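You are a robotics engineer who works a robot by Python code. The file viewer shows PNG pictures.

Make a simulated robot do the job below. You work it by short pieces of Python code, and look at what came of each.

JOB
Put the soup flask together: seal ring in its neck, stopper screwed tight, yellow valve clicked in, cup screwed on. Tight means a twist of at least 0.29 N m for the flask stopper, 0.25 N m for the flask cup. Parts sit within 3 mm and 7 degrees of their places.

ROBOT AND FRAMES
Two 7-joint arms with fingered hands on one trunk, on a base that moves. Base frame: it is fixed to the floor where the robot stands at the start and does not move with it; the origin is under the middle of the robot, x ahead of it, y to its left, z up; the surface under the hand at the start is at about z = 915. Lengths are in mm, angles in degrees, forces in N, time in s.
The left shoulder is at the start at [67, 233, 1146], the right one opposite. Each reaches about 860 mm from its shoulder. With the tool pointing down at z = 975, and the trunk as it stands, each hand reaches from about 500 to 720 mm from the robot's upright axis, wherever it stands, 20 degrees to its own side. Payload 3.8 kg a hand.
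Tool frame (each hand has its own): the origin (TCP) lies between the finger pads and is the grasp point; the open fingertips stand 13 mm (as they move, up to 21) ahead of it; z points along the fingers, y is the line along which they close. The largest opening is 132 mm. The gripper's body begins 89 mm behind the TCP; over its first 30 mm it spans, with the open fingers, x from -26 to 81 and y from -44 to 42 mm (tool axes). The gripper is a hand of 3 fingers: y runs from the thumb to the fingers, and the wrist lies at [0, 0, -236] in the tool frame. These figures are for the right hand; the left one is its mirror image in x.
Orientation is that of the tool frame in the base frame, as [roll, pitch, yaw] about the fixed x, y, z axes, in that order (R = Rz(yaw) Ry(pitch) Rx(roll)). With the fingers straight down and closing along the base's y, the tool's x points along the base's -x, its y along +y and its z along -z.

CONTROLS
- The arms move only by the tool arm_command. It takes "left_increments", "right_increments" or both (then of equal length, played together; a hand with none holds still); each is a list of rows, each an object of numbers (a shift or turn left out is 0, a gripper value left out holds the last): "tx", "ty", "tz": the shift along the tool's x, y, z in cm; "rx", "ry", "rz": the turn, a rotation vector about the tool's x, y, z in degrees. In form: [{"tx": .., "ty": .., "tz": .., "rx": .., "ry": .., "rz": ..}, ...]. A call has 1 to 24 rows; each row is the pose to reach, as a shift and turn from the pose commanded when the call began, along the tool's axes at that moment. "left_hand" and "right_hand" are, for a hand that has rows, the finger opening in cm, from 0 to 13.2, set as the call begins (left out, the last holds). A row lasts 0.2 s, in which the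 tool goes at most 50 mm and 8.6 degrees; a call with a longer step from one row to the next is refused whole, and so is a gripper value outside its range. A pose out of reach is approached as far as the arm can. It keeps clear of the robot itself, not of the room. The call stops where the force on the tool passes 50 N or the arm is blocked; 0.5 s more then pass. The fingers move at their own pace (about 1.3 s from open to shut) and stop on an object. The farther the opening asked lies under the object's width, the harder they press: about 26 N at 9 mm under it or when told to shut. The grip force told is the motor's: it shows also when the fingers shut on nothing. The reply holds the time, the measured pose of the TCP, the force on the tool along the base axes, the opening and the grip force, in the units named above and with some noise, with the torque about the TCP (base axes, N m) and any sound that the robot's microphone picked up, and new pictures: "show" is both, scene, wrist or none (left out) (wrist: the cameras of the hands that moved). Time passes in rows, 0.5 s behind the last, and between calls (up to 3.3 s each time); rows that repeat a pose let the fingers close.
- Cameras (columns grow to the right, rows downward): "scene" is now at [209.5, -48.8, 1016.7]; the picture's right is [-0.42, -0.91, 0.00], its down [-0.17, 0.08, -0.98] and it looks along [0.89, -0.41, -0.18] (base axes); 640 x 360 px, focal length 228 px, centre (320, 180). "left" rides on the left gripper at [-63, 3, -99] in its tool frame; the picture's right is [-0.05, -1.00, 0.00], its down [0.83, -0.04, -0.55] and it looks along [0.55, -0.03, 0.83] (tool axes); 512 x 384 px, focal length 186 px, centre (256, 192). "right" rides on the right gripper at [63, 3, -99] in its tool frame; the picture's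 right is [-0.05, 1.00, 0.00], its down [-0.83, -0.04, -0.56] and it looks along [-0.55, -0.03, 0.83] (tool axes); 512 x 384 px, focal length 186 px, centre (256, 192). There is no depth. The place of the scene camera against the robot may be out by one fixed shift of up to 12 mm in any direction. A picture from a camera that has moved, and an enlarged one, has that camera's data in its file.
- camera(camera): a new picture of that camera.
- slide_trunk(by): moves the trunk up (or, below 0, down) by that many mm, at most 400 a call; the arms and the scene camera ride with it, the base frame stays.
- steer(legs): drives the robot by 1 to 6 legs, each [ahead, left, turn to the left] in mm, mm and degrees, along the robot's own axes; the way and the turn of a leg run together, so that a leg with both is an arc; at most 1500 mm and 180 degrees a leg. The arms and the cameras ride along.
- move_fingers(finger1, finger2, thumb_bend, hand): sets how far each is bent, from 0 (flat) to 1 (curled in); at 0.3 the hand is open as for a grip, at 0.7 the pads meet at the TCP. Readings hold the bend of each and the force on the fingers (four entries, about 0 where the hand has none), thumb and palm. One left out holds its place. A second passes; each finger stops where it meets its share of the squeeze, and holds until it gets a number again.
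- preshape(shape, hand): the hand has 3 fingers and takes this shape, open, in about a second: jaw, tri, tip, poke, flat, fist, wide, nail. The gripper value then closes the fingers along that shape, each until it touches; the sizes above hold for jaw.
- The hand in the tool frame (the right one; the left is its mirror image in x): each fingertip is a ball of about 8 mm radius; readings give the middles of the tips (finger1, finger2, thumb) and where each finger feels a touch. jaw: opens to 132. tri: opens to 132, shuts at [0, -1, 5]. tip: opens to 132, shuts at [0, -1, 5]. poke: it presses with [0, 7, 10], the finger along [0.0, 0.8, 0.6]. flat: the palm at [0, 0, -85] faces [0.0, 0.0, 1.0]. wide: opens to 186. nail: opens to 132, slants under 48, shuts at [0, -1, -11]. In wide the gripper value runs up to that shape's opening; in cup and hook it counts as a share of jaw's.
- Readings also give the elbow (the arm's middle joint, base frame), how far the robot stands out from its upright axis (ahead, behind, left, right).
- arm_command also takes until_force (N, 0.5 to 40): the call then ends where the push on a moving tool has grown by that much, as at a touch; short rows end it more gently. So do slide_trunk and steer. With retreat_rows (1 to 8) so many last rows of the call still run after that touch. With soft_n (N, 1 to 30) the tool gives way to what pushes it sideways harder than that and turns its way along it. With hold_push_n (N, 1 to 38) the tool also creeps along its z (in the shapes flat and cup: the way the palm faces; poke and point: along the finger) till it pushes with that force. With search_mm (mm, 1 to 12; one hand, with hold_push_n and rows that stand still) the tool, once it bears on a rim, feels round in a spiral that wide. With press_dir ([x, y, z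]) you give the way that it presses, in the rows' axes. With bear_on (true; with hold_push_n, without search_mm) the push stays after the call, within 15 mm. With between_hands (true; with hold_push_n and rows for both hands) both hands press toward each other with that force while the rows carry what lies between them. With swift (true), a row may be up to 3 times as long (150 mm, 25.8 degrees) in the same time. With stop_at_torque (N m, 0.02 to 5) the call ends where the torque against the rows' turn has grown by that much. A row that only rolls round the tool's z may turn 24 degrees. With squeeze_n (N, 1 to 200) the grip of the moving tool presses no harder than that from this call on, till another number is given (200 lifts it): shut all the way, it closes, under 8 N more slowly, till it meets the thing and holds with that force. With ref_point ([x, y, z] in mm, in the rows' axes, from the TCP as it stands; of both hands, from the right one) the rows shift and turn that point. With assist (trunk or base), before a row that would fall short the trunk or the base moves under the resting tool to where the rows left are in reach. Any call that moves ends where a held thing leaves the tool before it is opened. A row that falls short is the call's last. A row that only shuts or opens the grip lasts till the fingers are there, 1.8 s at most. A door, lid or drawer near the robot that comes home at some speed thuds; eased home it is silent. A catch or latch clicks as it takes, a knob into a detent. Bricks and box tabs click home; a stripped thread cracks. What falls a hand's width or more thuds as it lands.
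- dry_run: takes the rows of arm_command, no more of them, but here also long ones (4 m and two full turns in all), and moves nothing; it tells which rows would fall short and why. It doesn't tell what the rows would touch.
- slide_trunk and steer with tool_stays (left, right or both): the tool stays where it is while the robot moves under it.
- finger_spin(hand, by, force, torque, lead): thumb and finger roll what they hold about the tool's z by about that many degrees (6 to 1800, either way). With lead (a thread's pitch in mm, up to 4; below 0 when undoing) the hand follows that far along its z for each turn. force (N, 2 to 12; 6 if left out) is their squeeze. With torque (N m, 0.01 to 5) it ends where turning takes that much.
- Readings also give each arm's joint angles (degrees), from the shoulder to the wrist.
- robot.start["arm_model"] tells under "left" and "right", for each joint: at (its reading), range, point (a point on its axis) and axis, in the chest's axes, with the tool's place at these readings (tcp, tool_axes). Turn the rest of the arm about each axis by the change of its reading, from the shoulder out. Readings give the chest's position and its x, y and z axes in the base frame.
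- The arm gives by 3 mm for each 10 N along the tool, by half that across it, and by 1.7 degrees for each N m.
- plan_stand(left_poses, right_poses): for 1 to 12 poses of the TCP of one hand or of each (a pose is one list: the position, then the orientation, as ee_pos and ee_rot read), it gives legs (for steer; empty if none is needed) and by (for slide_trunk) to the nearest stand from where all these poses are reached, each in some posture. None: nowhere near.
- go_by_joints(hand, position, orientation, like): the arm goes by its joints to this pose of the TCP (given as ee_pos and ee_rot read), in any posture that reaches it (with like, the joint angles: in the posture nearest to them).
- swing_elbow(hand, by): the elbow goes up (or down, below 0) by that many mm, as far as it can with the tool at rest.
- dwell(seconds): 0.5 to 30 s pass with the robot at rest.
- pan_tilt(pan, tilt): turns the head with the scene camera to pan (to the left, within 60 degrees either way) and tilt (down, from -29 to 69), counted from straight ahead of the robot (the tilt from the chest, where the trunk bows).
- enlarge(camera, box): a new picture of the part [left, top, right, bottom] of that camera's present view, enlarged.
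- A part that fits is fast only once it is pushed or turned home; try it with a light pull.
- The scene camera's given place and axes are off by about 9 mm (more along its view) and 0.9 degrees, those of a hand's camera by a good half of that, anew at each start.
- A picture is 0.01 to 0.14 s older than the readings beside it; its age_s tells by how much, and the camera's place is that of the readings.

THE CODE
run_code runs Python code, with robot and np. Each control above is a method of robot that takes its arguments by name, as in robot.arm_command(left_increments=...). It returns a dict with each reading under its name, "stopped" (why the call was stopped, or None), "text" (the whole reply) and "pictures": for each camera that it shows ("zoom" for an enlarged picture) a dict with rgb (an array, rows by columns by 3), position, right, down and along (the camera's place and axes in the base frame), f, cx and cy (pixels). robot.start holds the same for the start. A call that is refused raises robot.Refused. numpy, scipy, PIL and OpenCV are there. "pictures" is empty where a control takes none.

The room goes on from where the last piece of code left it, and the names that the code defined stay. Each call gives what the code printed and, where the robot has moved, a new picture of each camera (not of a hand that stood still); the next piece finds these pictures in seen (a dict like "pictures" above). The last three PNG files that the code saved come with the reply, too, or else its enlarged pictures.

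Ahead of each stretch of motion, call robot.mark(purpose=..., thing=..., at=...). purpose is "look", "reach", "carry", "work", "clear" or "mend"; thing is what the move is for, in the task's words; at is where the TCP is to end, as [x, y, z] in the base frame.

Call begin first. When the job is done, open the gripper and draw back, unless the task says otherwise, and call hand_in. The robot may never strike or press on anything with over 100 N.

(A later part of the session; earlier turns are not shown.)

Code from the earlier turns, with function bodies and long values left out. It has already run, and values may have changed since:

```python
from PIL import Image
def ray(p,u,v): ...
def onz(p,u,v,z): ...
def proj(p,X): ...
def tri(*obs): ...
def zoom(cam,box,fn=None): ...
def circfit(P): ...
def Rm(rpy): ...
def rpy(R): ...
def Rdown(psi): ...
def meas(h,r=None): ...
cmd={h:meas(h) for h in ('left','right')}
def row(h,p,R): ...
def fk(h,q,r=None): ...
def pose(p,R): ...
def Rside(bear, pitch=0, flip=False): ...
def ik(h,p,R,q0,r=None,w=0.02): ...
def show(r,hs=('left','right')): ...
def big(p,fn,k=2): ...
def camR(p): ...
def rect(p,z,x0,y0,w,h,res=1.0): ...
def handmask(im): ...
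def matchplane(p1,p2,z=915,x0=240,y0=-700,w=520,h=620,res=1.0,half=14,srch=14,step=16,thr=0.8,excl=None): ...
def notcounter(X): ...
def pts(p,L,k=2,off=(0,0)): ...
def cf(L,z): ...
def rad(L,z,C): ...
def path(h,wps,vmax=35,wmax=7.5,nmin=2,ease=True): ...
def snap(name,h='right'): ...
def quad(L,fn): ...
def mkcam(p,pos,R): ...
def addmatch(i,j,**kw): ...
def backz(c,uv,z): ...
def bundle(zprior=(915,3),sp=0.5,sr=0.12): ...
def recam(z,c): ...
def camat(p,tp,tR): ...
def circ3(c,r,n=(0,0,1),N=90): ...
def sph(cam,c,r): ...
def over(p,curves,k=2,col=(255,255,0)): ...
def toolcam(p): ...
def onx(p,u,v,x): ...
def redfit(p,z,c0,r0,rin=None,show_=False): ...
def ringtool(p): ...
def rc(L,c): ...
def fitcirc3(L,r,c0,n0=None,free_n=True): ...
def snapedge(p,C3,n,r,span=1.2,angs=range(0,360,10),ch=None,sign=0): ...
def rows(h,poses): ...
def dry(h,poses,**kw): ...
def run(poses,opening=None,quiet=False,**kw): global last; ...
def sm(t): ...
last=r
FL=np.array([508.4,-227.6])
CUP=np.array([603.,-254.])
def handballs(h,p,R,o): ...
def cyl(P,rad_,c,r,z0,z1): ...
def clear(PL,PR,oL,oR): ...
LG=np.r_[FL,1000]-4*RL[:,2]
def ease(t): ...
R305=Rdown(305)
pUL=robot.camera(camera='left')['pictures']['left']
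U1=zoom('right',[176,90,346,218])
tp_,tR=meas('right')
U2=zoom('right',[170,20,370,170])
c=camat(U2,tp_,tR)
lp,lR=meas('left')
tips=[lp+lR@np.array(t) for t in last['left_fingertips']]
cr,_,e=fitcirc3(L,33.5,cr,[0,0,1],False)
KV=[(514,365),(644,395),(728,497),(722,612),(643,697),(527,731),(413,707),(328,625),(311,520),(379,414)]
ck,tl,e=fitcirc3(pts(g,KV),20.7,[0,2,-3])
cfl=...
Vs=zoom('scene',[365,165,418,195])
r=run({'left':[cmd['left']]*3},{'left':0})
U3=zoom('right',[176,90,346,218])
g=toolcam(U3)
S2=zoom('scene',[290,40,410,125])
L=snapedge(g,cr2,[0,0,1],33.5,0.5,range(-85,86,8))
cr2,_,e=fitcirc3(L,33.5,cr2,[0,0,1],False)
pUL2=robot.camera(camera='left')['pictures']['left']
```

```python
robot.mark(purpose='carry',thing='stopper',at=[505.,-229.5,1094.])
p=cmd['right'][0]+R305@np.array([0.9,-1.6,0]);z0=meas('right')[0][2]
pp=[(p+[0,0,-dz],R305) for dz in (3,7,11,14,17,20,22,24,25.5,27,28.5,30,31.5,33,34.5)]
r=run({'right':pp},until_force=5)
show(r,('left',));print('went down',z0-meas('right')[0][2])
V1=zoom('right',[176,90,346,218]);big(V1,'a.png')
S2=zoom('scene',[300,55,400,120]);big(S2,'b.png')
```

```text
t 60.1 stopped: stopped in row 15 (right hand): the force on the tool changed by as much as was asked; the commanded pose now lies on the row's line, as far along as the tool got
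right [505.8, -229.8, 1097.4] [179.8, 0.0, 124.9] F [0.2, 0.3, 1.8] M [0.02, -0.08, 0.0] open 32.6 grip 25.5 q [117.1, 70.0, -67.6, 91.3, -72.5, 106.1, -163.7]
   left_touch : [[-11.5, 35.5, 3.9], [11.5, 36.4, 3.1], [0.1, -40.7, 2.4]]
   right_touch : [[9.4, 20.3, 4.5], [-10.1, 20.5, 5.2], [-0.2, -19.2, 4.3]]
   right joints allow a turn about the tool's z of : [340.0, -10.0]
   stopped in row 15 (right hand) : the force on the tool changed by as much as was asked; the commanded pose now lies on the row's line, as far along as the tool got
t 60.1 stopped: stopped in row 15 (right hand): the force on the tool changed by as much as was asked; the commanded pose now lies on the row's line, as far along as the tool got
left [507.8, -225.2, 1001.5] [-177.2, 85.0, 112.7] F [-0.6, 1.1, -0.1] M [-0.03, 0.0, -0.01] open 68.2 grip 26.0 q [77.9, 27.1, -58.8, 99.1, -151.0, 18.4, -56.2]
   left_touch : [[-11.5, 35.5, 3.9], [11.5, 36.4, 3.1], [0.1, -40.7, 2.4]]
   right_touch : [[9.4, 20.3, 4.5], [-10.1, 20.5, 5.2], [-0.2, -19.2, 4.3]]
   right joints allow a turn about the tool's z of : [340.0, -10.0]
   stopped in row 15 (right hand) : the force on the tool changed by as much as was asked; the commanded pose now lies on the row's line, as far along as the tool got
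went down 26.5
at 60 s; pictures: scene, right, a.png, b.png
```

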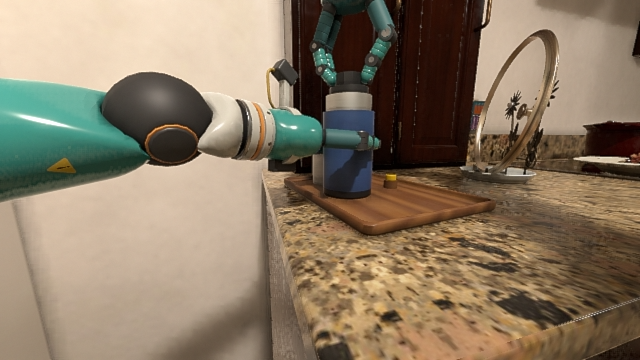

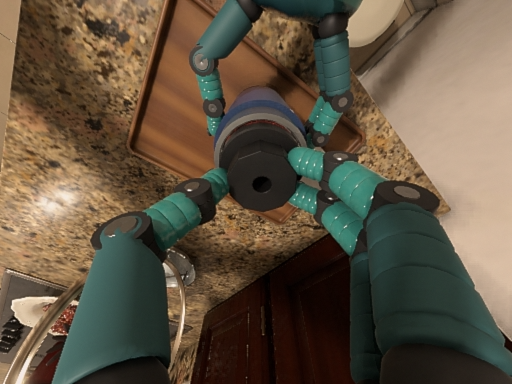

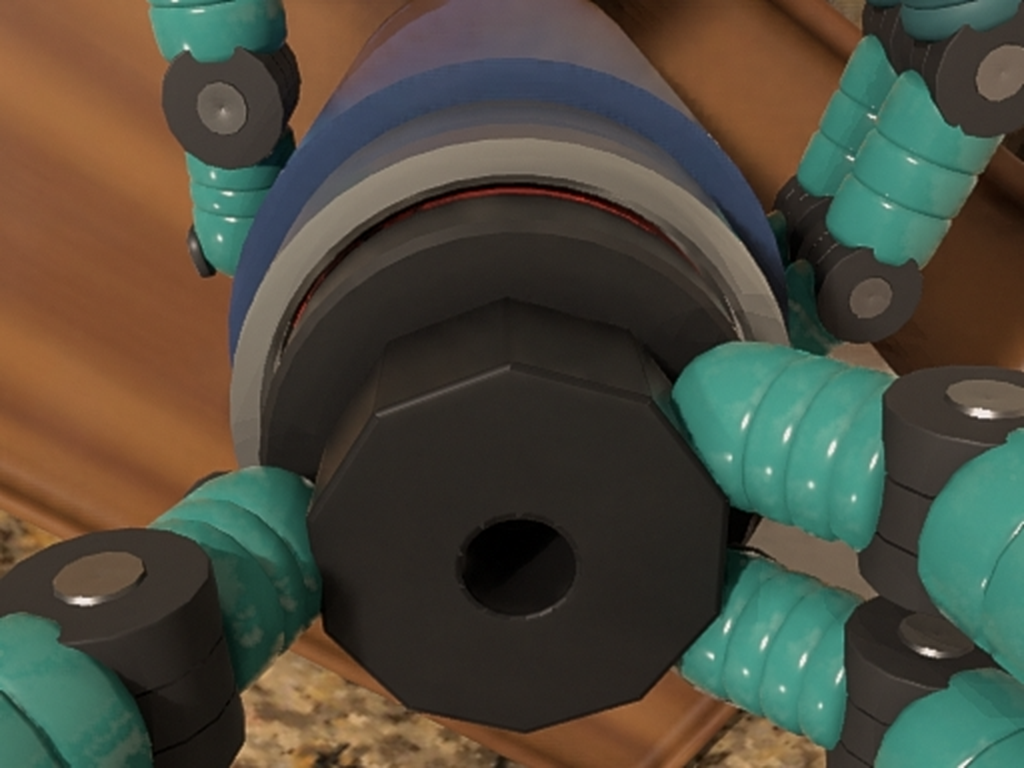

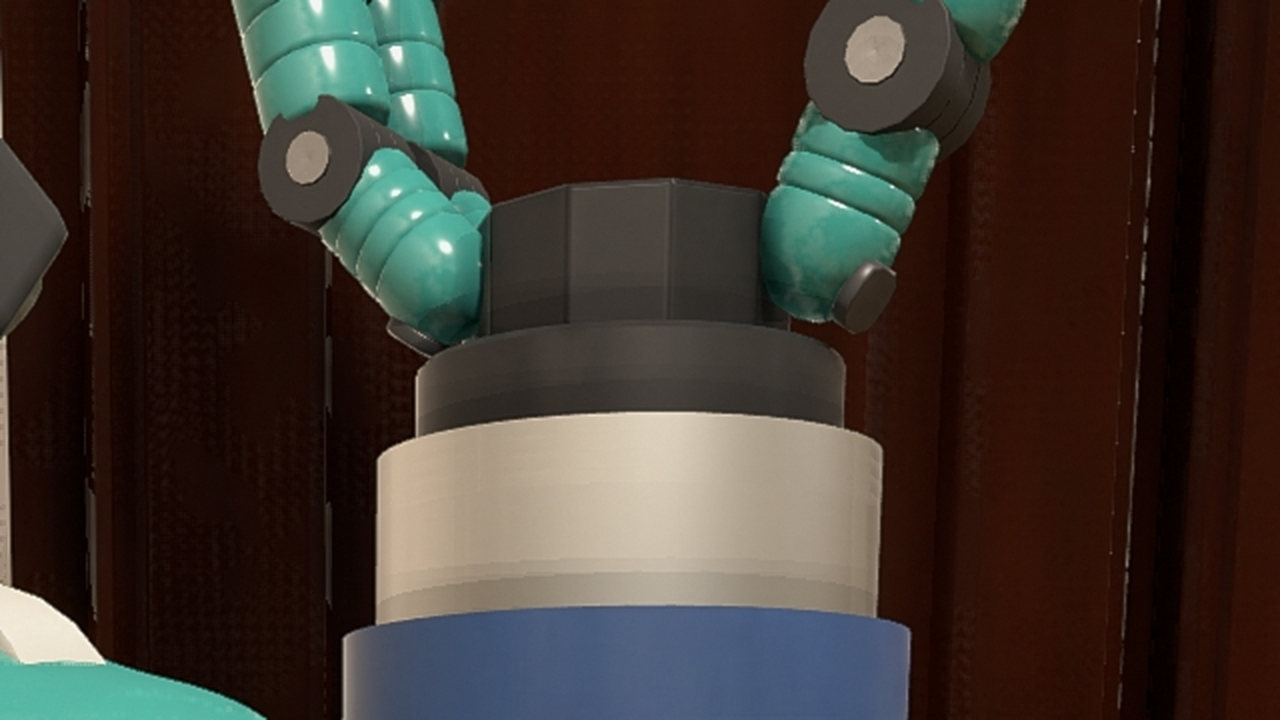

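```python
robot.mark(purpose='work',thing='stopper',at=[506.,-228.,1093.])
def turn(angs,ref,push,torque,**kw):
    global last
    a=dict(right_increments=[{'rz':float(x)} for x in angs],ref_point=[float(x) for x in ref],**kw)
    if push: a['hold_push_n']=push
    if torque: a['stop_at_torque']=torque
    r=robot.arm_command(**a);last=r;cmd['right']=meas('right',r);show(r);return r
def psi_(R): return np.degrees(np.arctan2(R[1,1],R[0,1]))-90
angs=np.cumsum([8]+[15]*15+[12,10,9,8,8,8,8,8]);print(angs[-1])
r=turn(angs,[0.5,2.1,0],6,0.16)
print(psi_(meas('right')[1]))
V1=zoom('right',[176,90,346,218]);big(V1,'a.png')
S2=zoom('scene',[300,55,400,120]);big(S2,'b.png')
```

```text
304
t 65.3 stopped: None
left [507.8, -225.4, 1001.6] [-177.5, 85.0, 112.5] F [0.7, -0.8, 0.0] M [0.0, -0.01, -0.02] open 67.8 grip 25.7 q [78.0, 27.1, -58.9, 99.0, -150.8, 18.2, -56.3]
right [505.3, -228.3, 1095.0] [179.9, 0.3, -179.1] F [-0.5, 1.2, 6.0] M [-0.01, 0.03, 0.05] open 33.0 grip 25.9 q [128.4, 71.9, -85.2, 91.4, -66.5, 97.9, 137.0]
   left_touch : [[-10.6, 35.0, 4.4], [11.9, 35.9, 4.1], [0.6, -40.0, 2.5]]
   right_touch : [[10.7, 20.4, 5.7], [-9.8, 18.4, 5.1], [0.6, -18.6, 4.1]]
   right joints allow a turn about the tool's z of : [40.0, -310.0]
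0.9005235969147805
at 65 s; pictures: scene, right, a.png, b.png
```

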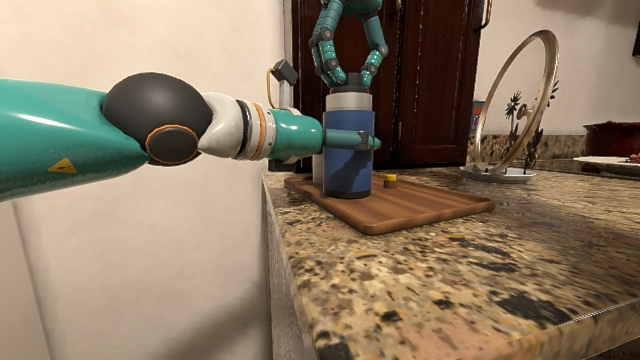

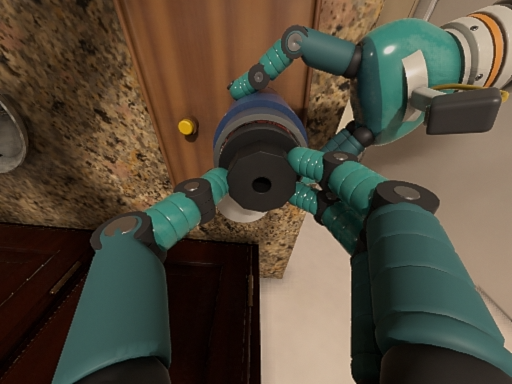

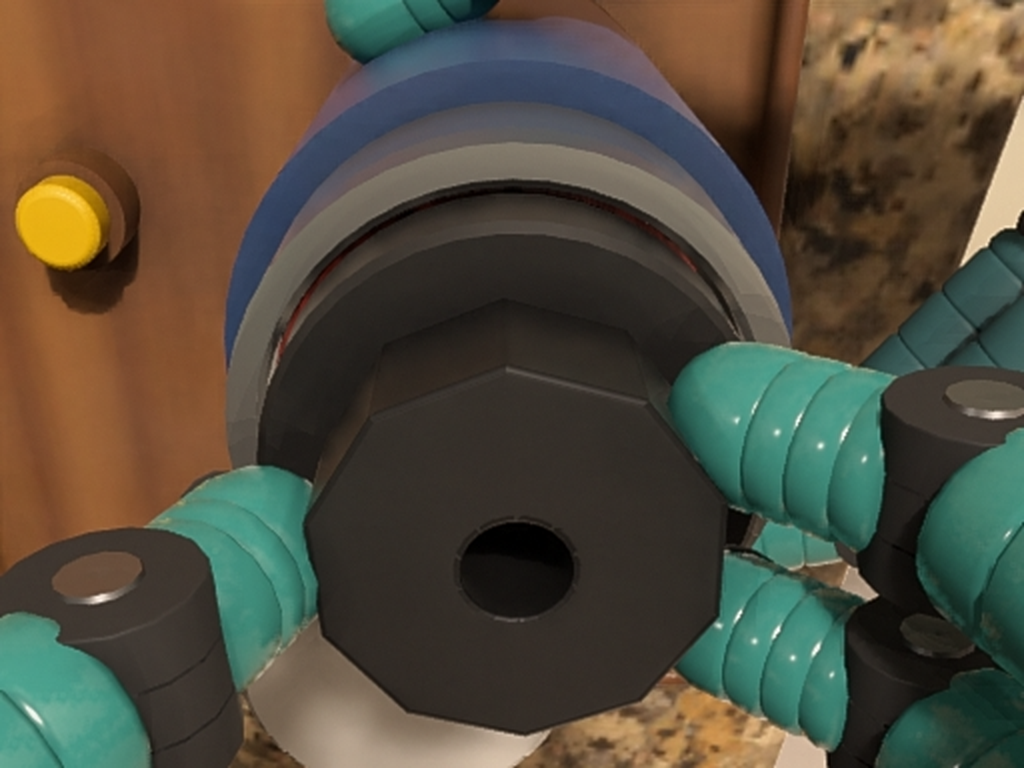

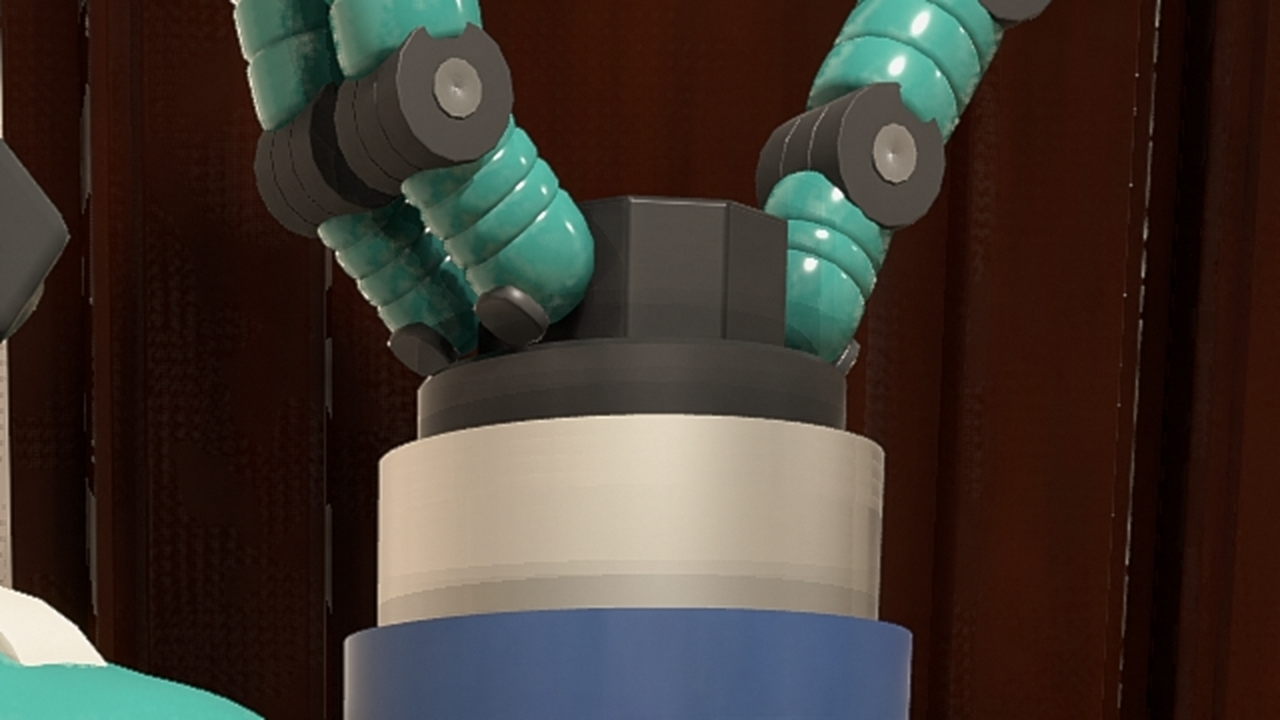

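```python
r=turn(np.cumsum([6,8,8,6,3]),[0.4,2.0,0],6,0.16)
if not r['stopped']:
    p,R=meas('right');ps=psi_(R);ax=p+R@np.array([0.3,1.8,0]);print('axis',ax,ps)
    # after hold_push the commanded pose lies a little under the measured one
    r=robot.arm_command(right_increments=[{'tz':-0.15},{'tz':-0.2}],right_hand=4.8);last=r;show(r,('right',))
    angs=-np.cumsum([12]+[23]*13+[13]);print(angs[-1])
    r=turn(angs,[0.3,1.8,0],None,None)
    print(psi_(meas('right')[1]),r['right_fingertips'])
V1=zoom('right',[176,90,346,218]);big(V1,'a.png')
S2=zoom('scene',[300,55,400,120]);big(S2,'b.png')
```

```text
t 66.6 stopped: None
left [507.9, -225.5, 1001.6] [-177.5, 85.0, 112.5] F [0.1, -0.6, 1.0] M [0.02, -0.01, 0.01] open 67.8 grip 26.3 q [78.0, 27.1, -58.9, 99.0, -150.8, 18.2, -56.3]
right [504.8, -228.4, 1095.0] [179.8, 0.1, 150.3] F [-1.8, 2.0, 4.3] M [-0.04, 0.02, 0.04] open 33.1 grip 25.9 q [130.0, 71.9, -87.5, 91.5, -65.6, 97.0, 167.3]
   left_touch : [[-11.6, 34.8, 3.9], [12.1, 36.0, 4.4], [0.2, -39.7, 3.3]]
   right_touch : [[9.2, 19.1, 5.1], [-10.1, 18.7, 4.6], [-0.4, -18.8, 4.3]]
   right joints allow a turn about the tool's z of : [0.0, -340.0]
axis [ 505.43122159 -226.68782999 1095.00575956] -29.699650932909037
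t 67.4 stopped: None
right [506.4, -228.9, 1092.6] [-180.0, 0.2, 150.2] F [-0.4, 0.4, 0.2] M [0.02, 0.01, -0.01] open 41.9 grip 0.0 q [130.0, 71.8, -87.6, 91.4, -65.7, 97.0, 167.4]
   left_touch : [[-11.0, 35.1, 3.6], [12.0, 36.4, 3.7], [0.0, -39.9, 3.0]]
   right joints allow a turn about the tool's z of : [0.0, -340.0]
-324
t 70.9 stopped: None
left [507.9, -225.2, 1001.6] [-177.4, 85.0, 112.6] F [0.0, -0.4, 0.8] M [0.04, -0.02, 0.03] open 67.8 grip 26.5 q [77.2, 26.9, -59.1, 98.5, -151.1, 17.7, -56.3]
right [505.0, -228.7, 1093.6] [180.0, 0.0, 114.1] F [0.0, -0.4, -0.1] M [-0.01, 0.03, 0.02] open 47.7 grip 0.1 q [114.0, 69.2, -64.7, 91.5, -73.9, 106.9, -152.6]
   left_touch : [[-10.9, 34.9, 3.8], [12.2, 35.8, 3.7], [0.4, -39.9, 1.3]]
   right joints allow a turn about the tool's z of : [330.0, -20.0]
-65.9 [[11.9, 32.2, 5.2], [-12.1, 31.5, 4.7], [-0.6, -32.8, 4.2]]
at 71 s; pictures: scene, right, a.png, b.png
```

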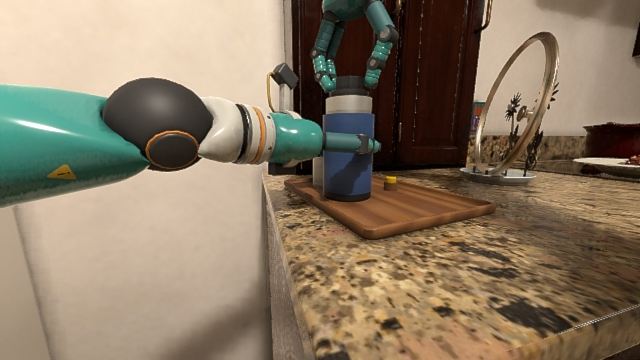

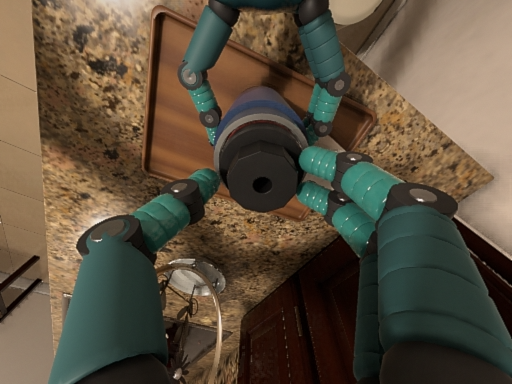

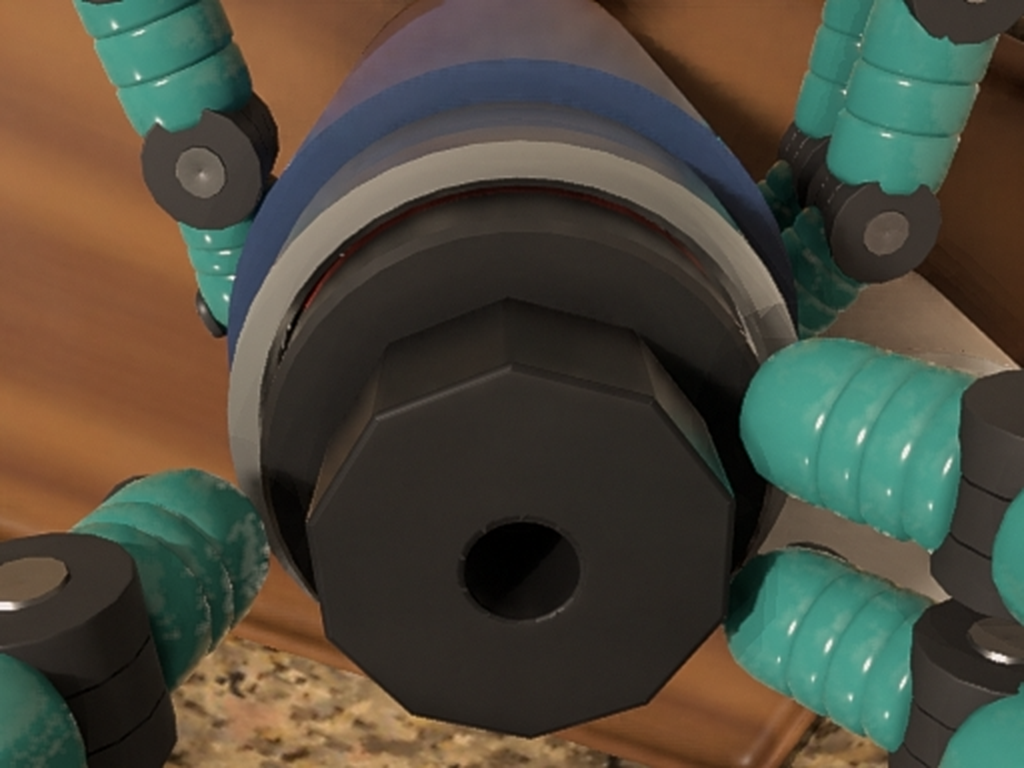

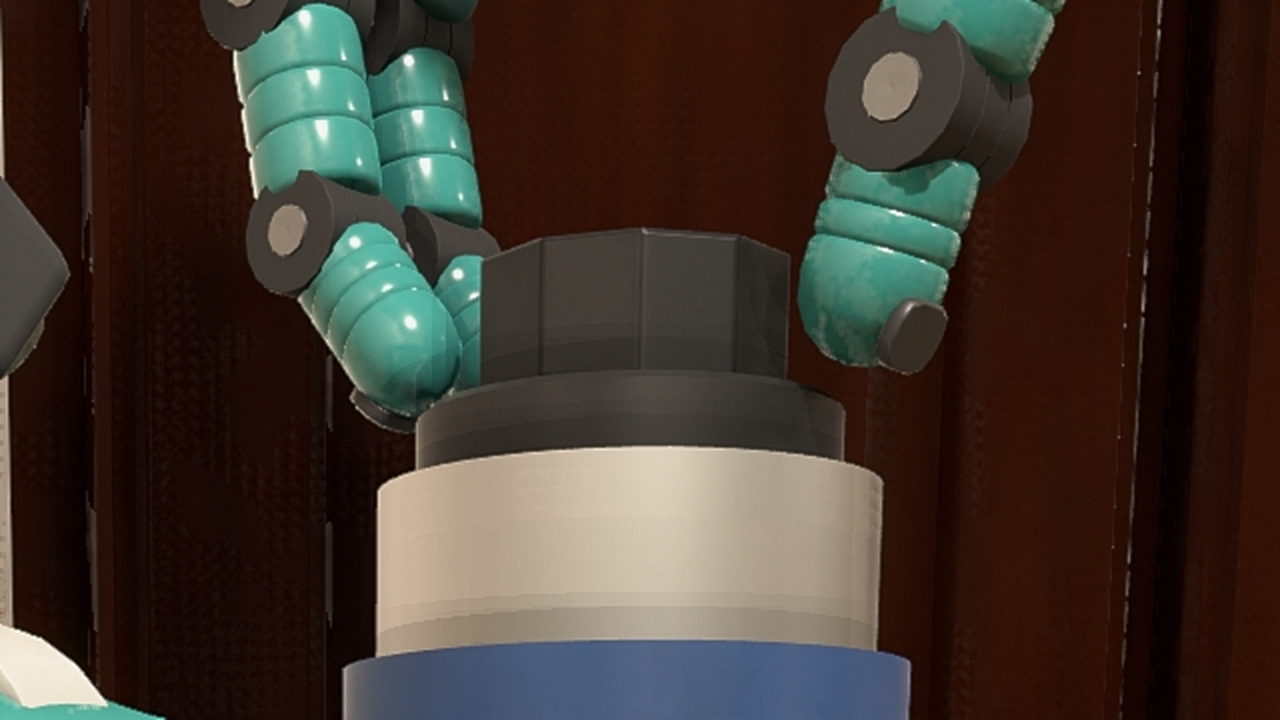

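```python
r=robot.arm_command(right_increments=[{'tz':-0.06}]*3,right_hand=0);last=r;show(r,('right',))
r=turn(np.cumsum([5]+[9]*23),[0.5,2.1,0],5,0.15)
print(psi_(meas('right')[1]))
V1=zoom('right',[176,90,346,218]);big(V1,'a.png')
S2=zoom('scene',[300,55,400,120]);big(S2,'b.png')
```

```text
t 72.2 stopped: None
right [505.1, -228.6, 1094.1] [180.0, 0.0, 114.1] F [0.5, -0.2, -0.1] M [0.03, -0.06, 0.07] open 35.2 grip 25.8 q [114.1, 69.2, -64.8, 91.4, -73.9, 106.9, -152.5]
   left_mean force : [-0.05, 0.06, 0.02]
   left_touch : [[-11.7, 35.1, 3.4], [11.5, 37.0, 4.4], [-0.4, -40.8, 2.8]]
   right_mean force : [-0.19, -0.31, -0.15]
   right_touch : [[9.4, 19.7, 5.0], [-10.5, 21.0, 5.4], [1.4, -19.0, 3.1]]
   right joints allow a turn about the tool's z of : [330.0, -20.0]
t 77.5 stopped: None
left [508.0, -225.3, 1001.6] [-177.5, 85.0, 112.5] F [0.8, -1.0, -0.5] M [0.0, 0.02, -0.05] open 67.8 grip 25.6 q [77.4, 26.9, -59.2, 98.4, -150.9, 17.5, -56.3]
right [508.4, -226.6, 1092.2] [-179.9, 0.2, -97.8] F [-1.3, 0.4, 2.7] M [-0.02, 0.09, 0.09] open 34.9 grip 26.0 q [121.0, 70.3, -75.8, 90.7, -70.2, 101.5, 57.2]
   left_touch : [[-11.5, 34.5, 3.8], [12.1, 36.2, 4.6], [0.3, -39.2, 1.9]]
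   right_touch : [[9.4, 19.7, 5.1], [-10.2, 19.7, 5.8], [0.9, -19.2, 2.9]]
   right joints allow a turn about the tool's z of : [120.0, -230.0]
82.19965093450406
at 77 s; pictures: scene, right, a.png, b.png
```

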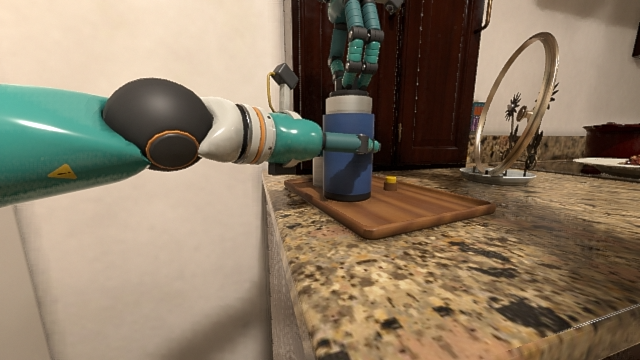

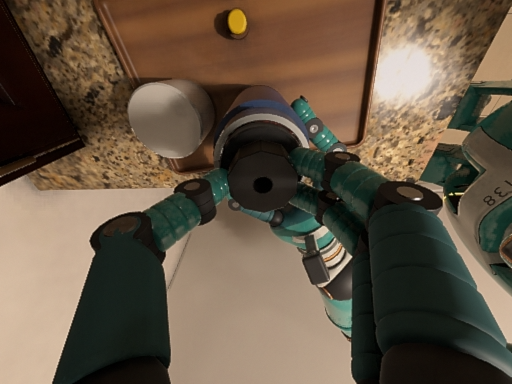

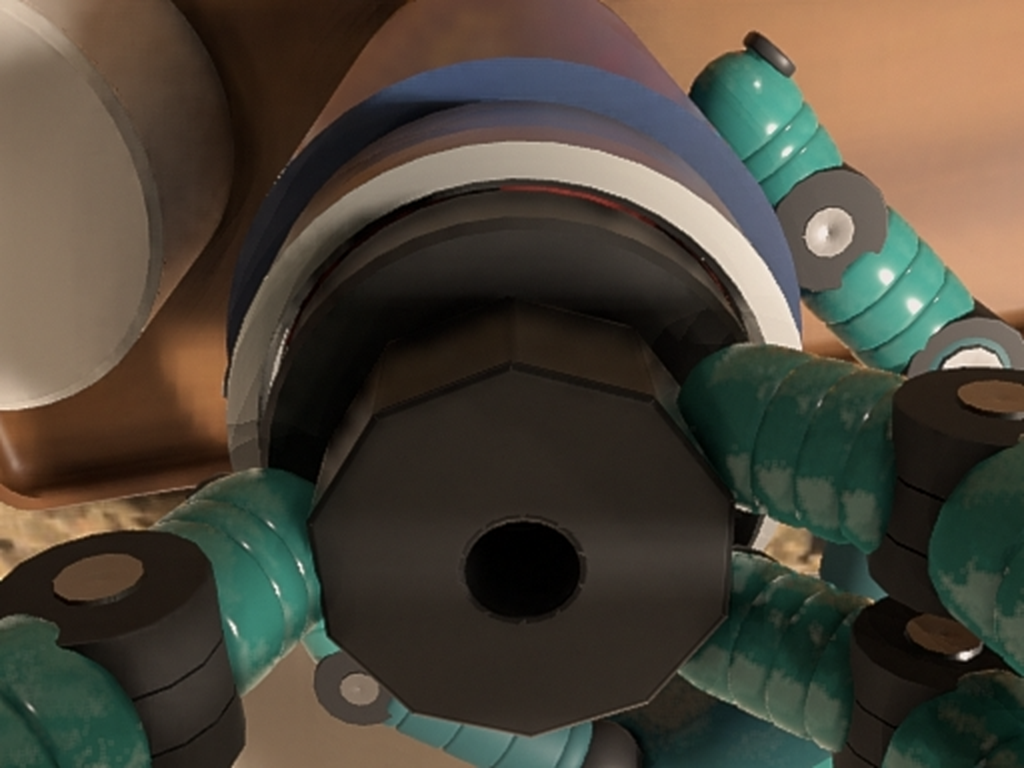

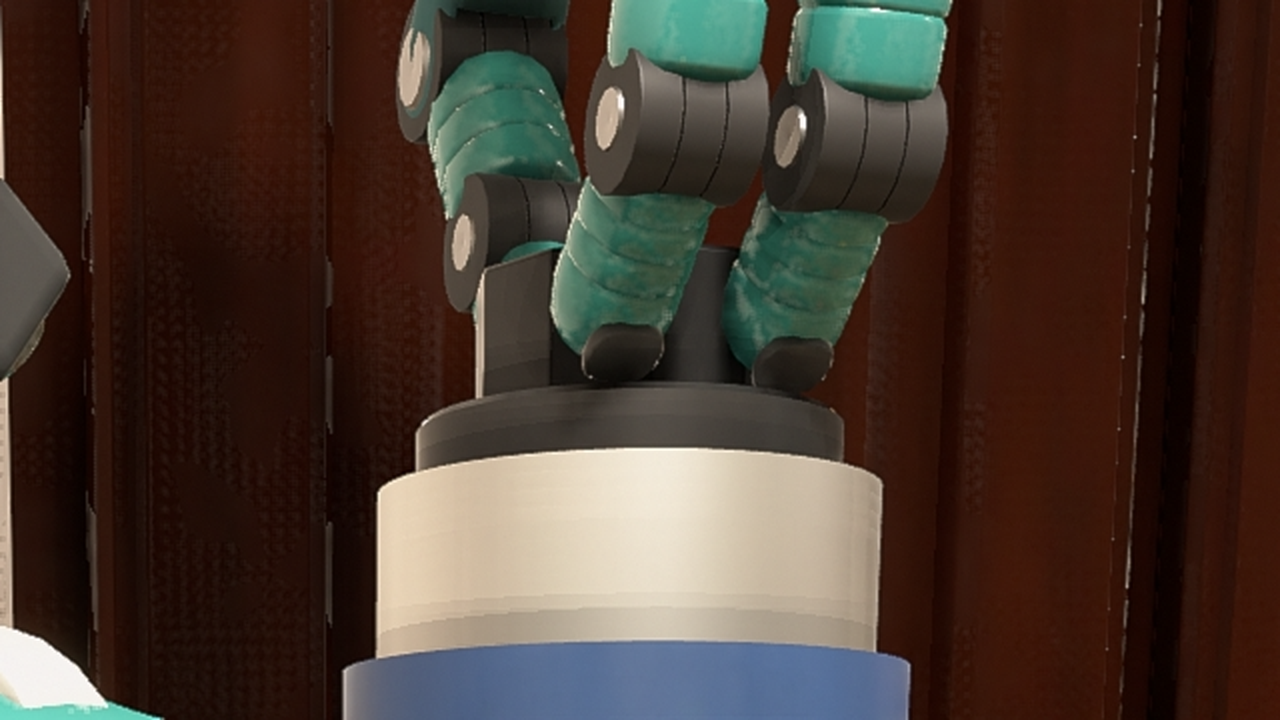

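```python
r=turn(np.cumsum([3]+[4.6]*23),[0.5,2.2,0],5,0.24)
print(psi_(meas('right')[1]));print([l for l in r['text'].split('\n') if 'sound' in l or 'heard' in l or 'mic' in l])
V1=zoom('right',[176,90,346,218]);big(V1,'a.png')
S2=zoom('scene',[300,55,400,120]);big(S2,'b.png')
```

```text
t 79.4 stopped: stopped in row 6 (right hand): the torque grew by the amount asked; the commanded pose is now the measured one
left [507.6, -225.3, 1001.6] [-177.7, 84.9, 111.6] F [1.7, 0.1, -0.1] M [0.0, -0.04, -0.14] open 67.8 grip 26.4 q [78.1, 27.4, -60.0, 98.1, -149.9, 16.5, -56.4]
right [507.2, -226.5, 1092.3] [179.7, 0.2, -119.6] F [0.7, -0.2, 0.4] M [0.0, 0.02, 0.17] open 34.8 grip 26.2 q [121.8, 70.5, -77.0, 90.6, -69.4, 101.2, 78.7]
   left_touch : [[-11.3, 35.2, 4.1], [11.9, 36.1, 4.0], [-0.3, -40.7, 2.5]]
   right_touch : [[10.1, 20.4, 4.9], [-10.1, 19.7, 5.0], [-1.4, -19.1, 2.8]]
   right joints allow a turn about the tool's z of : [90.0, -250.0]
   stopped in row 6 (right hand) : the torque grew by the amount asked; the commanded pose is now the measured one
60.4010472049944
[]
at 79 s; pictures: scene, right, a.png, b.png
```

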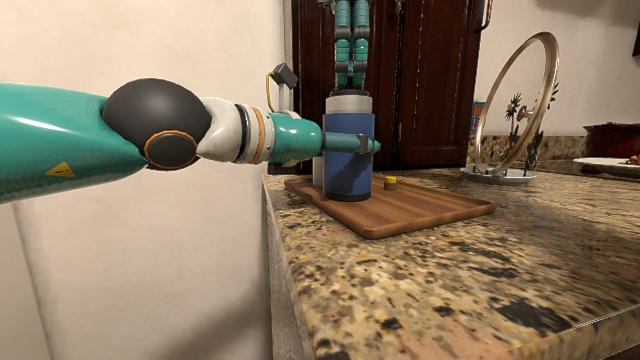

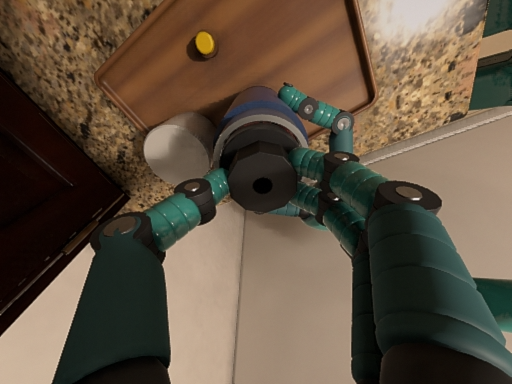

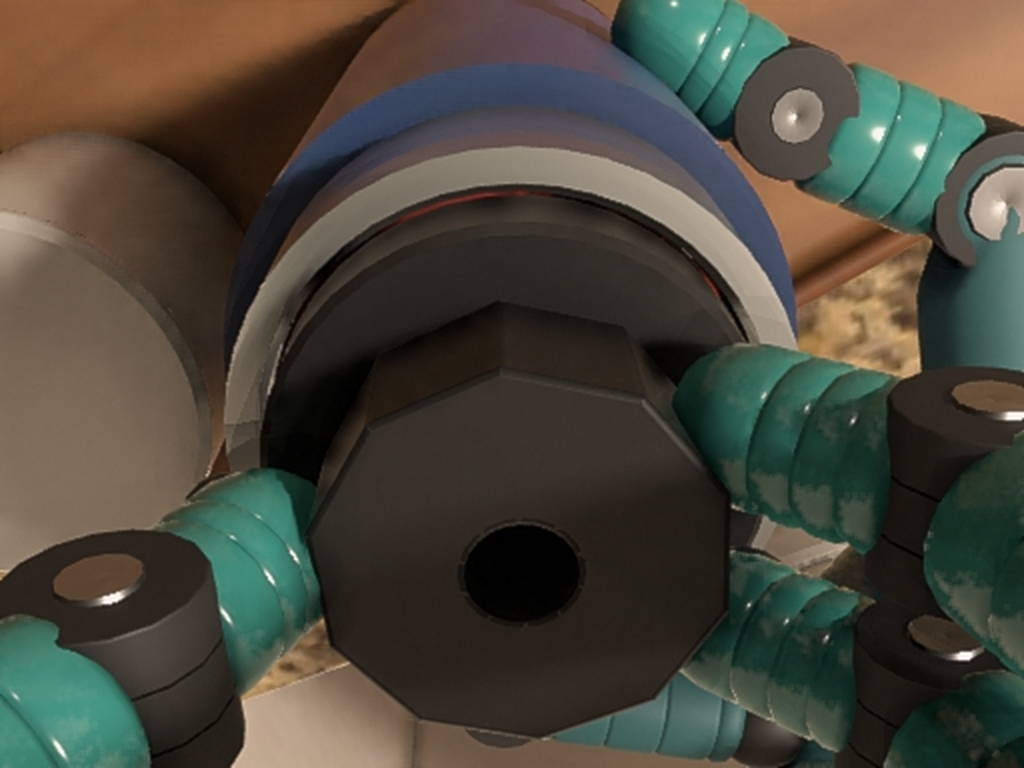

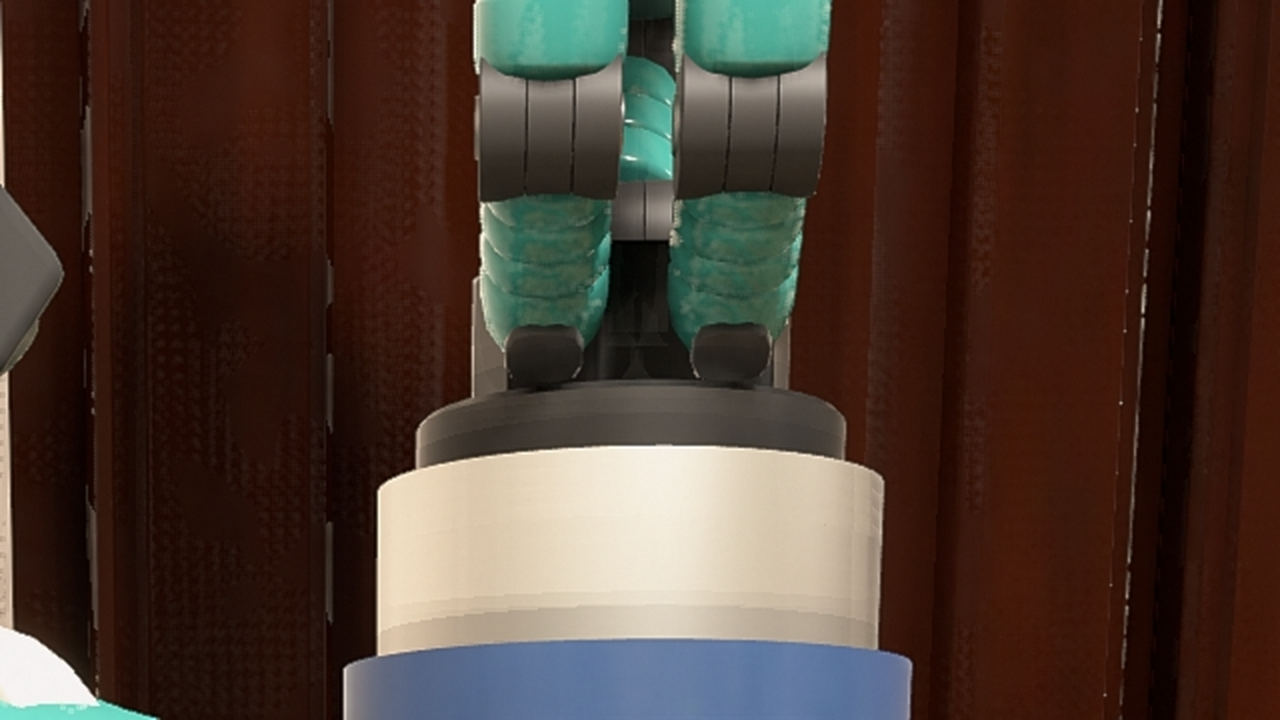

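```python
r=turn([2,4,6,8,9.5],[0.5,2.2,0],4,0.33)
print(psi_(meas('right')[1]))
V1=zoom('right',[176,90,346,218]);big(V1,'a.png')
```

```text
t 81.5 stopped: None
left [507.0, -225.0, 1001.4] [-177.4, 85.0, 111.6] F [1.8, -0.3, -0.1] M [-0.01, -0.01, -0.42] open 66.9 grip 25.9 q [78.5, 27.7, -60.5, 97.9, -149.4, 15.8, -56.5]
right [507.9, -226.8, 1093.1] [179.7, 0.0, -128.6] F [-2.4, -0.7, 5.4] M [0.04, 0.05, 0.46] open 34.6 grip 26.7 q [122.0, 70.6, -77.6, 90.8, -69.2, 100.8, 87.8]
   left_touch : [[-11.0, 35.6, 3.9], [12.4, 36.2, 3.3], [-0.3, -40.7, 0.6]]
   right_touch : [[8.7, 19.2, 5.1], [-10.5, 19.7, 4.2], [-0.6, -18.5, 2.9]]
   right joints allow a turn about the tool's z of : [90.0, -260.0]
51.400000000000006
at 82 s; pictures: scene, right, a.png
```

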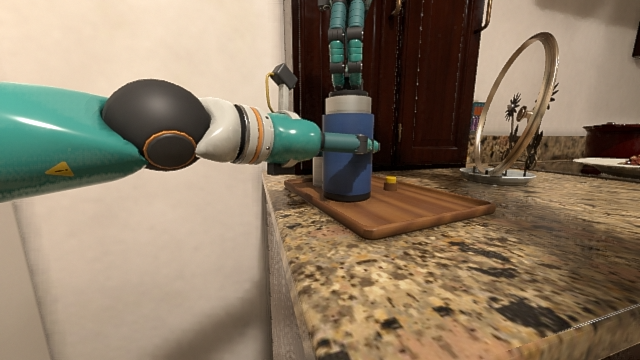

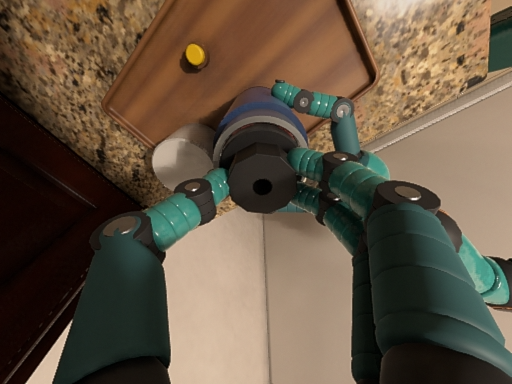

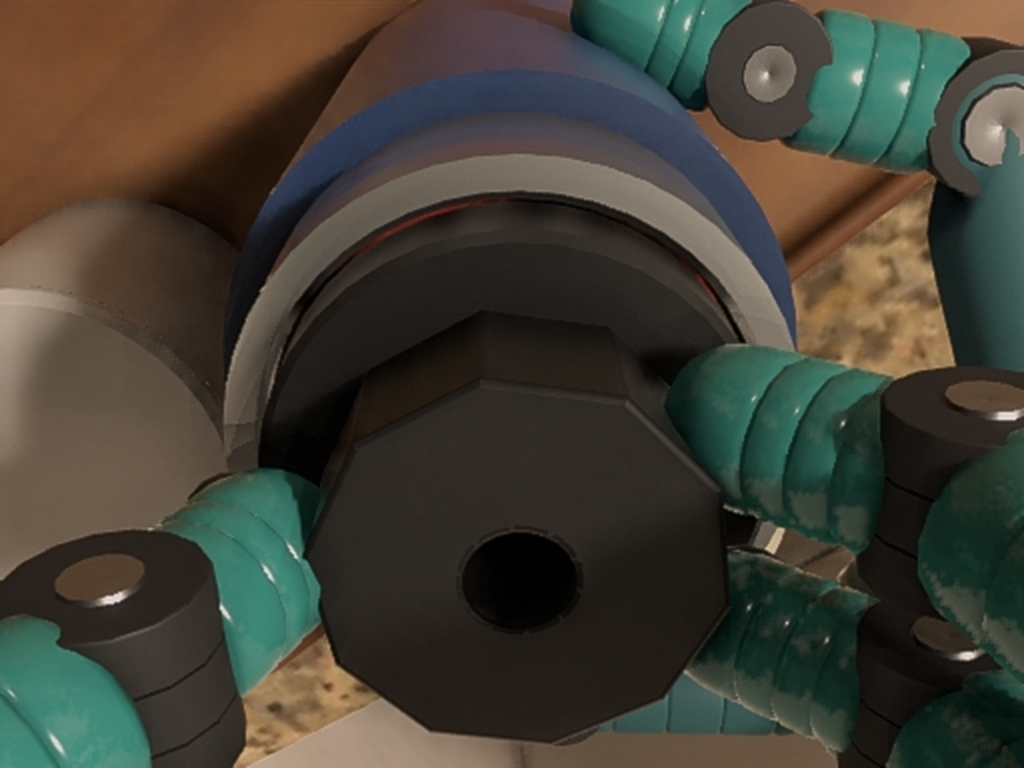

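```python
robot.mark(purpose='clear',thing='stopper',at=[508.,-227.,1120.])
r=robot.arm_command(right_increments=[{'tz':-0.1},{'tz':-0.2},{'tz':-0.5},{'tz':-1.5},{'tz':-2.6},{'tz':-3.0}],right_hand=4.8);last=r;show(r)
cmd['right']=(meas('right')[0],Rdown(psi_(meas('right')[1])));cmd['left']=meas('left')
pW=snap('W');W1=zoom('right',[200,95,320,185]);big(W1,'a.png')
VA=np.array([512.2,-322.8]);R138=Rdown(138)
tv=np.r_[VA,948.]-R138@np.array([0,2.2,0])
pp=path('right',[(np.array([510,-280,1118]),Rdown(85)),(tv+[0,0,115],Rdown(125)),(tv+[0,0,70],R138),(tv+[0,0,16],R138)],vmax=28,wmax=8)
clear([meas('left')]*len(pp),pp,68,24)
print(min(cyl(*handballs('right',*x,24),CUP,37.5,920,992) for x in pp+[(tv,R138)]),cyl(*handballs('right',tv,R138,24),FL,38.7,920,1070))
dry('right',pp)
```

```text
t 83.1 stopped: None
left [507.3, -225.4, 1001.4] [-177.7, 85.1, 111.9] F [0.2, -0.4, 0.3] M [0.0, -0.01, -0.04] open 66.9 grip 25.6 q [77.7, 27.1, -59.6, 98.3, -150.4, 17.0, -56.4]
right [508.2, -226.9, 1119.9] [179.7, 0.1, -129.5] F [0.7, -0.8, 0.3] M [-0.03, 0.0, -0.02] open 48.5 grip 0.1 q [124.6, 69.6, -76.6, 87.3, -68.3, 104.3, 87.7]
   left_touch : [[-11.2, 34.8, 3.4], [12.5, 36.0, 3.8], [0.3, -39.7, 0.9]]
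   right joints allow a turn about the tool's z of : [90.0, -260.0]
0 [ 507. -225. 1001.] [ 508. -235. 1120.] hands 64 L-flask -6 L-cup 20 L low 953 R-flask 36
1 [ 507. -225. 1001.] [ 509. -248. 1120.] hands 76 L-flask -6 L-cup 20 L low 953 R-flask 36
2 [ 507. -225. 1001.] [ 509. -260. 1119.] hands 89 L-flask -6 L-cup 20 L low 953 R-flask 35
3 [ 507. -225. 1001.] [ 510. -272. 1119.] hands 97 L-flask -6 L-cup 20 L low 953 R-flask 35
4 [ 507. -225. 1001.] [ 510. -282. 1118.] hands 98 L-flask -6 L-cup 20 L low 953 R-flask 34
5 [ 507. -225. 1001.] [ 511. -293. 1113.] hands 98 L-flask -6 L-cup 20 L low 953 R-flask 34
6 [ 507. -225. 1001.] [ 512. -303. 1104.] hands 95 L-flask -6 L-cup 20 L low 953 R-flask 35
7 [ 507. -225. 1001.] [ 513. -313. 1092.] hands 91 L-flask -6 L-cup 20 L low 953 R-flask 37
8 [ 507. -225. 1001.] [ 513. -319. 1077.] hands 87 L-flask -6 L-cup 20 L low 953 R-flask 37
9 [ 507. -225. 1001.] [ 514. -321. 1060.] hands 80 L-flask -6 L-cup 20 L low 953 R-flask 31
10 [ 507. -225. 1001.] [ 514. -321. 1033.] hands 69 L-flask -6 L-cup 20 L low 953 R-flask 22
11 [ 507. -225. 1001.] [ 514. -321. 1004.] hands 59 L-flask -6 L-cup 20 L low 953 R-flask 17
12 [ 507. -225. 1001.] [ 514. -321.  977.] hands 50 L-flask -6 L-cup 20 L low 953 R-flask 17
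13 [ 507. -225. 1001.] [ 514. -321.  964.] hands 49 L-flask -6 L-cup 20 L low 953 R-flask 14
17.617660614409214 14.182827077142804
every row is in reach
right fingertips at the last pose, as now bent (base frame): [[501.0, -353.0, 960.0], [483.0, -337.0, 960.0], [536.0, -297.0, 961.0]]
at 83 s; pictures: scene, right, a.png
```

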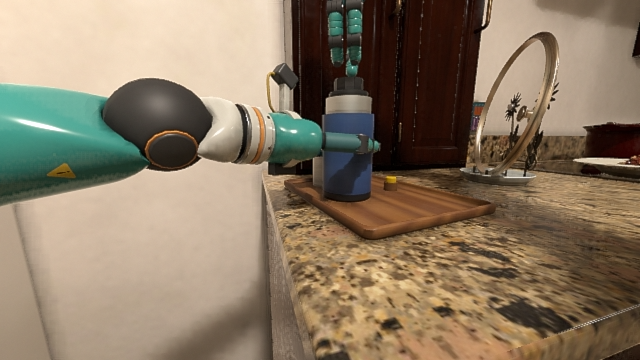

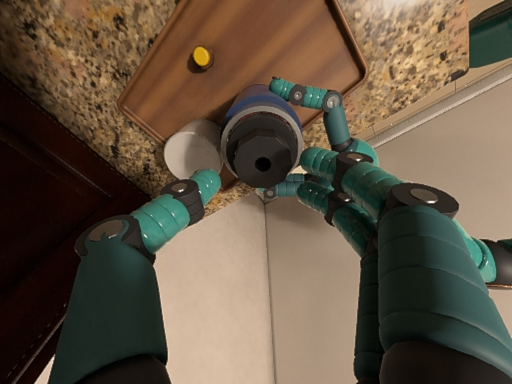

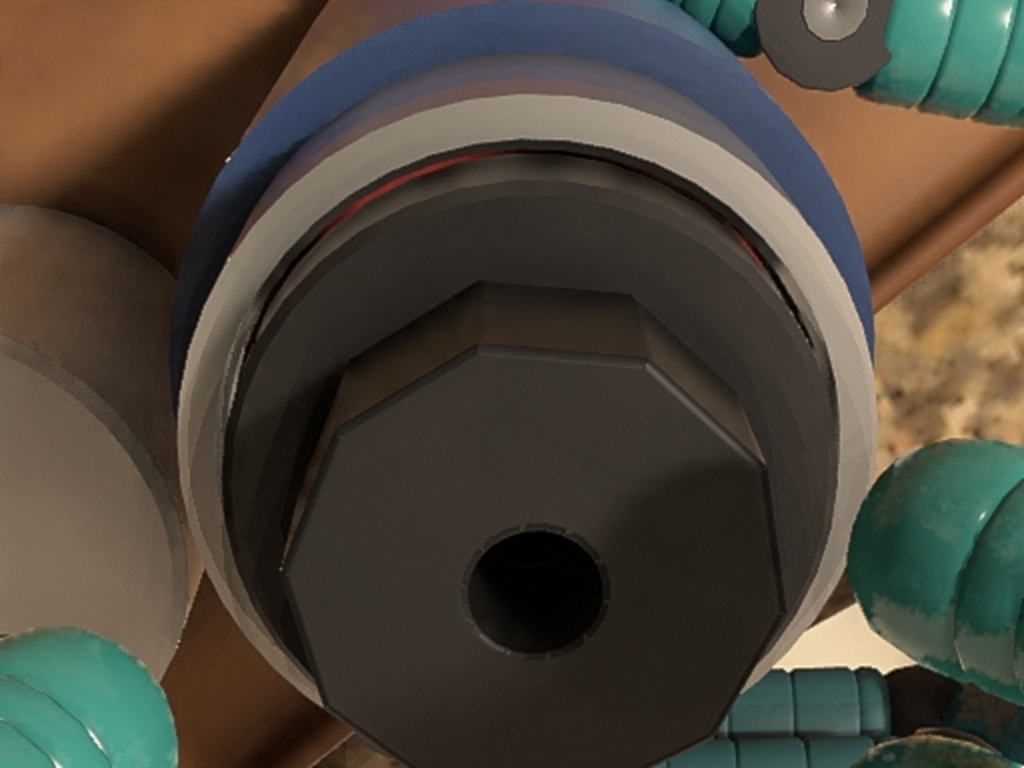

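```python
tp_,tR=meas('right');g=toolcam(W1)
ck,tl,e=fitcirc3(pts(g,[(478,347),(648,360),(765,463),(784,614),(716,735),(327,710),(286,572),(336,438)]),20.7,[0,2,24]);print('knob',ck,tl,e,tp_+tR@ck)
HOLE=tp_+tR@ck
print('hole r',cf(pts(g,[(535,531),(468,594),(603,590),(537,653)]),ck[2]+0.5),cf(pts(g,[(535,524),(462,594),(610,590),(537,659)]),ck[2]))
robot.mark(purpose='reach',thing='valve',at=[float(x) for x in tv])
r=run({'right':pp},{'right':21})
print(r['right_fingertips'])
pX=snap('X');X1=zoom('right',[205,125,325,215]);big(X1,'a.png')
S2=zoom('scene',[350,145,430,200]);big(S2,'b.png')
```

```text
knob [ 0.8   3.2  23.87] [-2.1 -2.1] [ 0.01 -0.06  0.08 -0.05  0.02  0.01 -0.03  0.03] [ 505.15201453 -225.37025407 1096.04572236]
hole r (array([0.6, 3. ]), np.float64(5.5), array([-0.,  0.,  0., -0.])) (array([0.8, 3. ]), np.float64(6.1), array([-0.,  0.,  0., -0.]))
t 86.4 stopped: None
right [513.6, -320.6, 965.5] [-179.8, 0.2, -42.0] F [0.1, 0.1, -0.4] M [0.01, 0.0, 0.0] open 20.6 grip 0.0 q [103.8, 81.0, -76.2, 96.5, -78.5, 88.9, -9.2]
   left_touch : [[-11.2, 35.9, 4.7], [12.6, 36.2, 3.4], [0.2, -40.1, 0.9]]
   right joints allow a turn about the tool's z of : [180.0, -160.0]
[[11.5, 19.0, 5.0], [-11.8, 17.8, 4.5], [0.8, -18.4, 3.8]]
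at 86 s; pictures: scene, right, a.png, b.png
```

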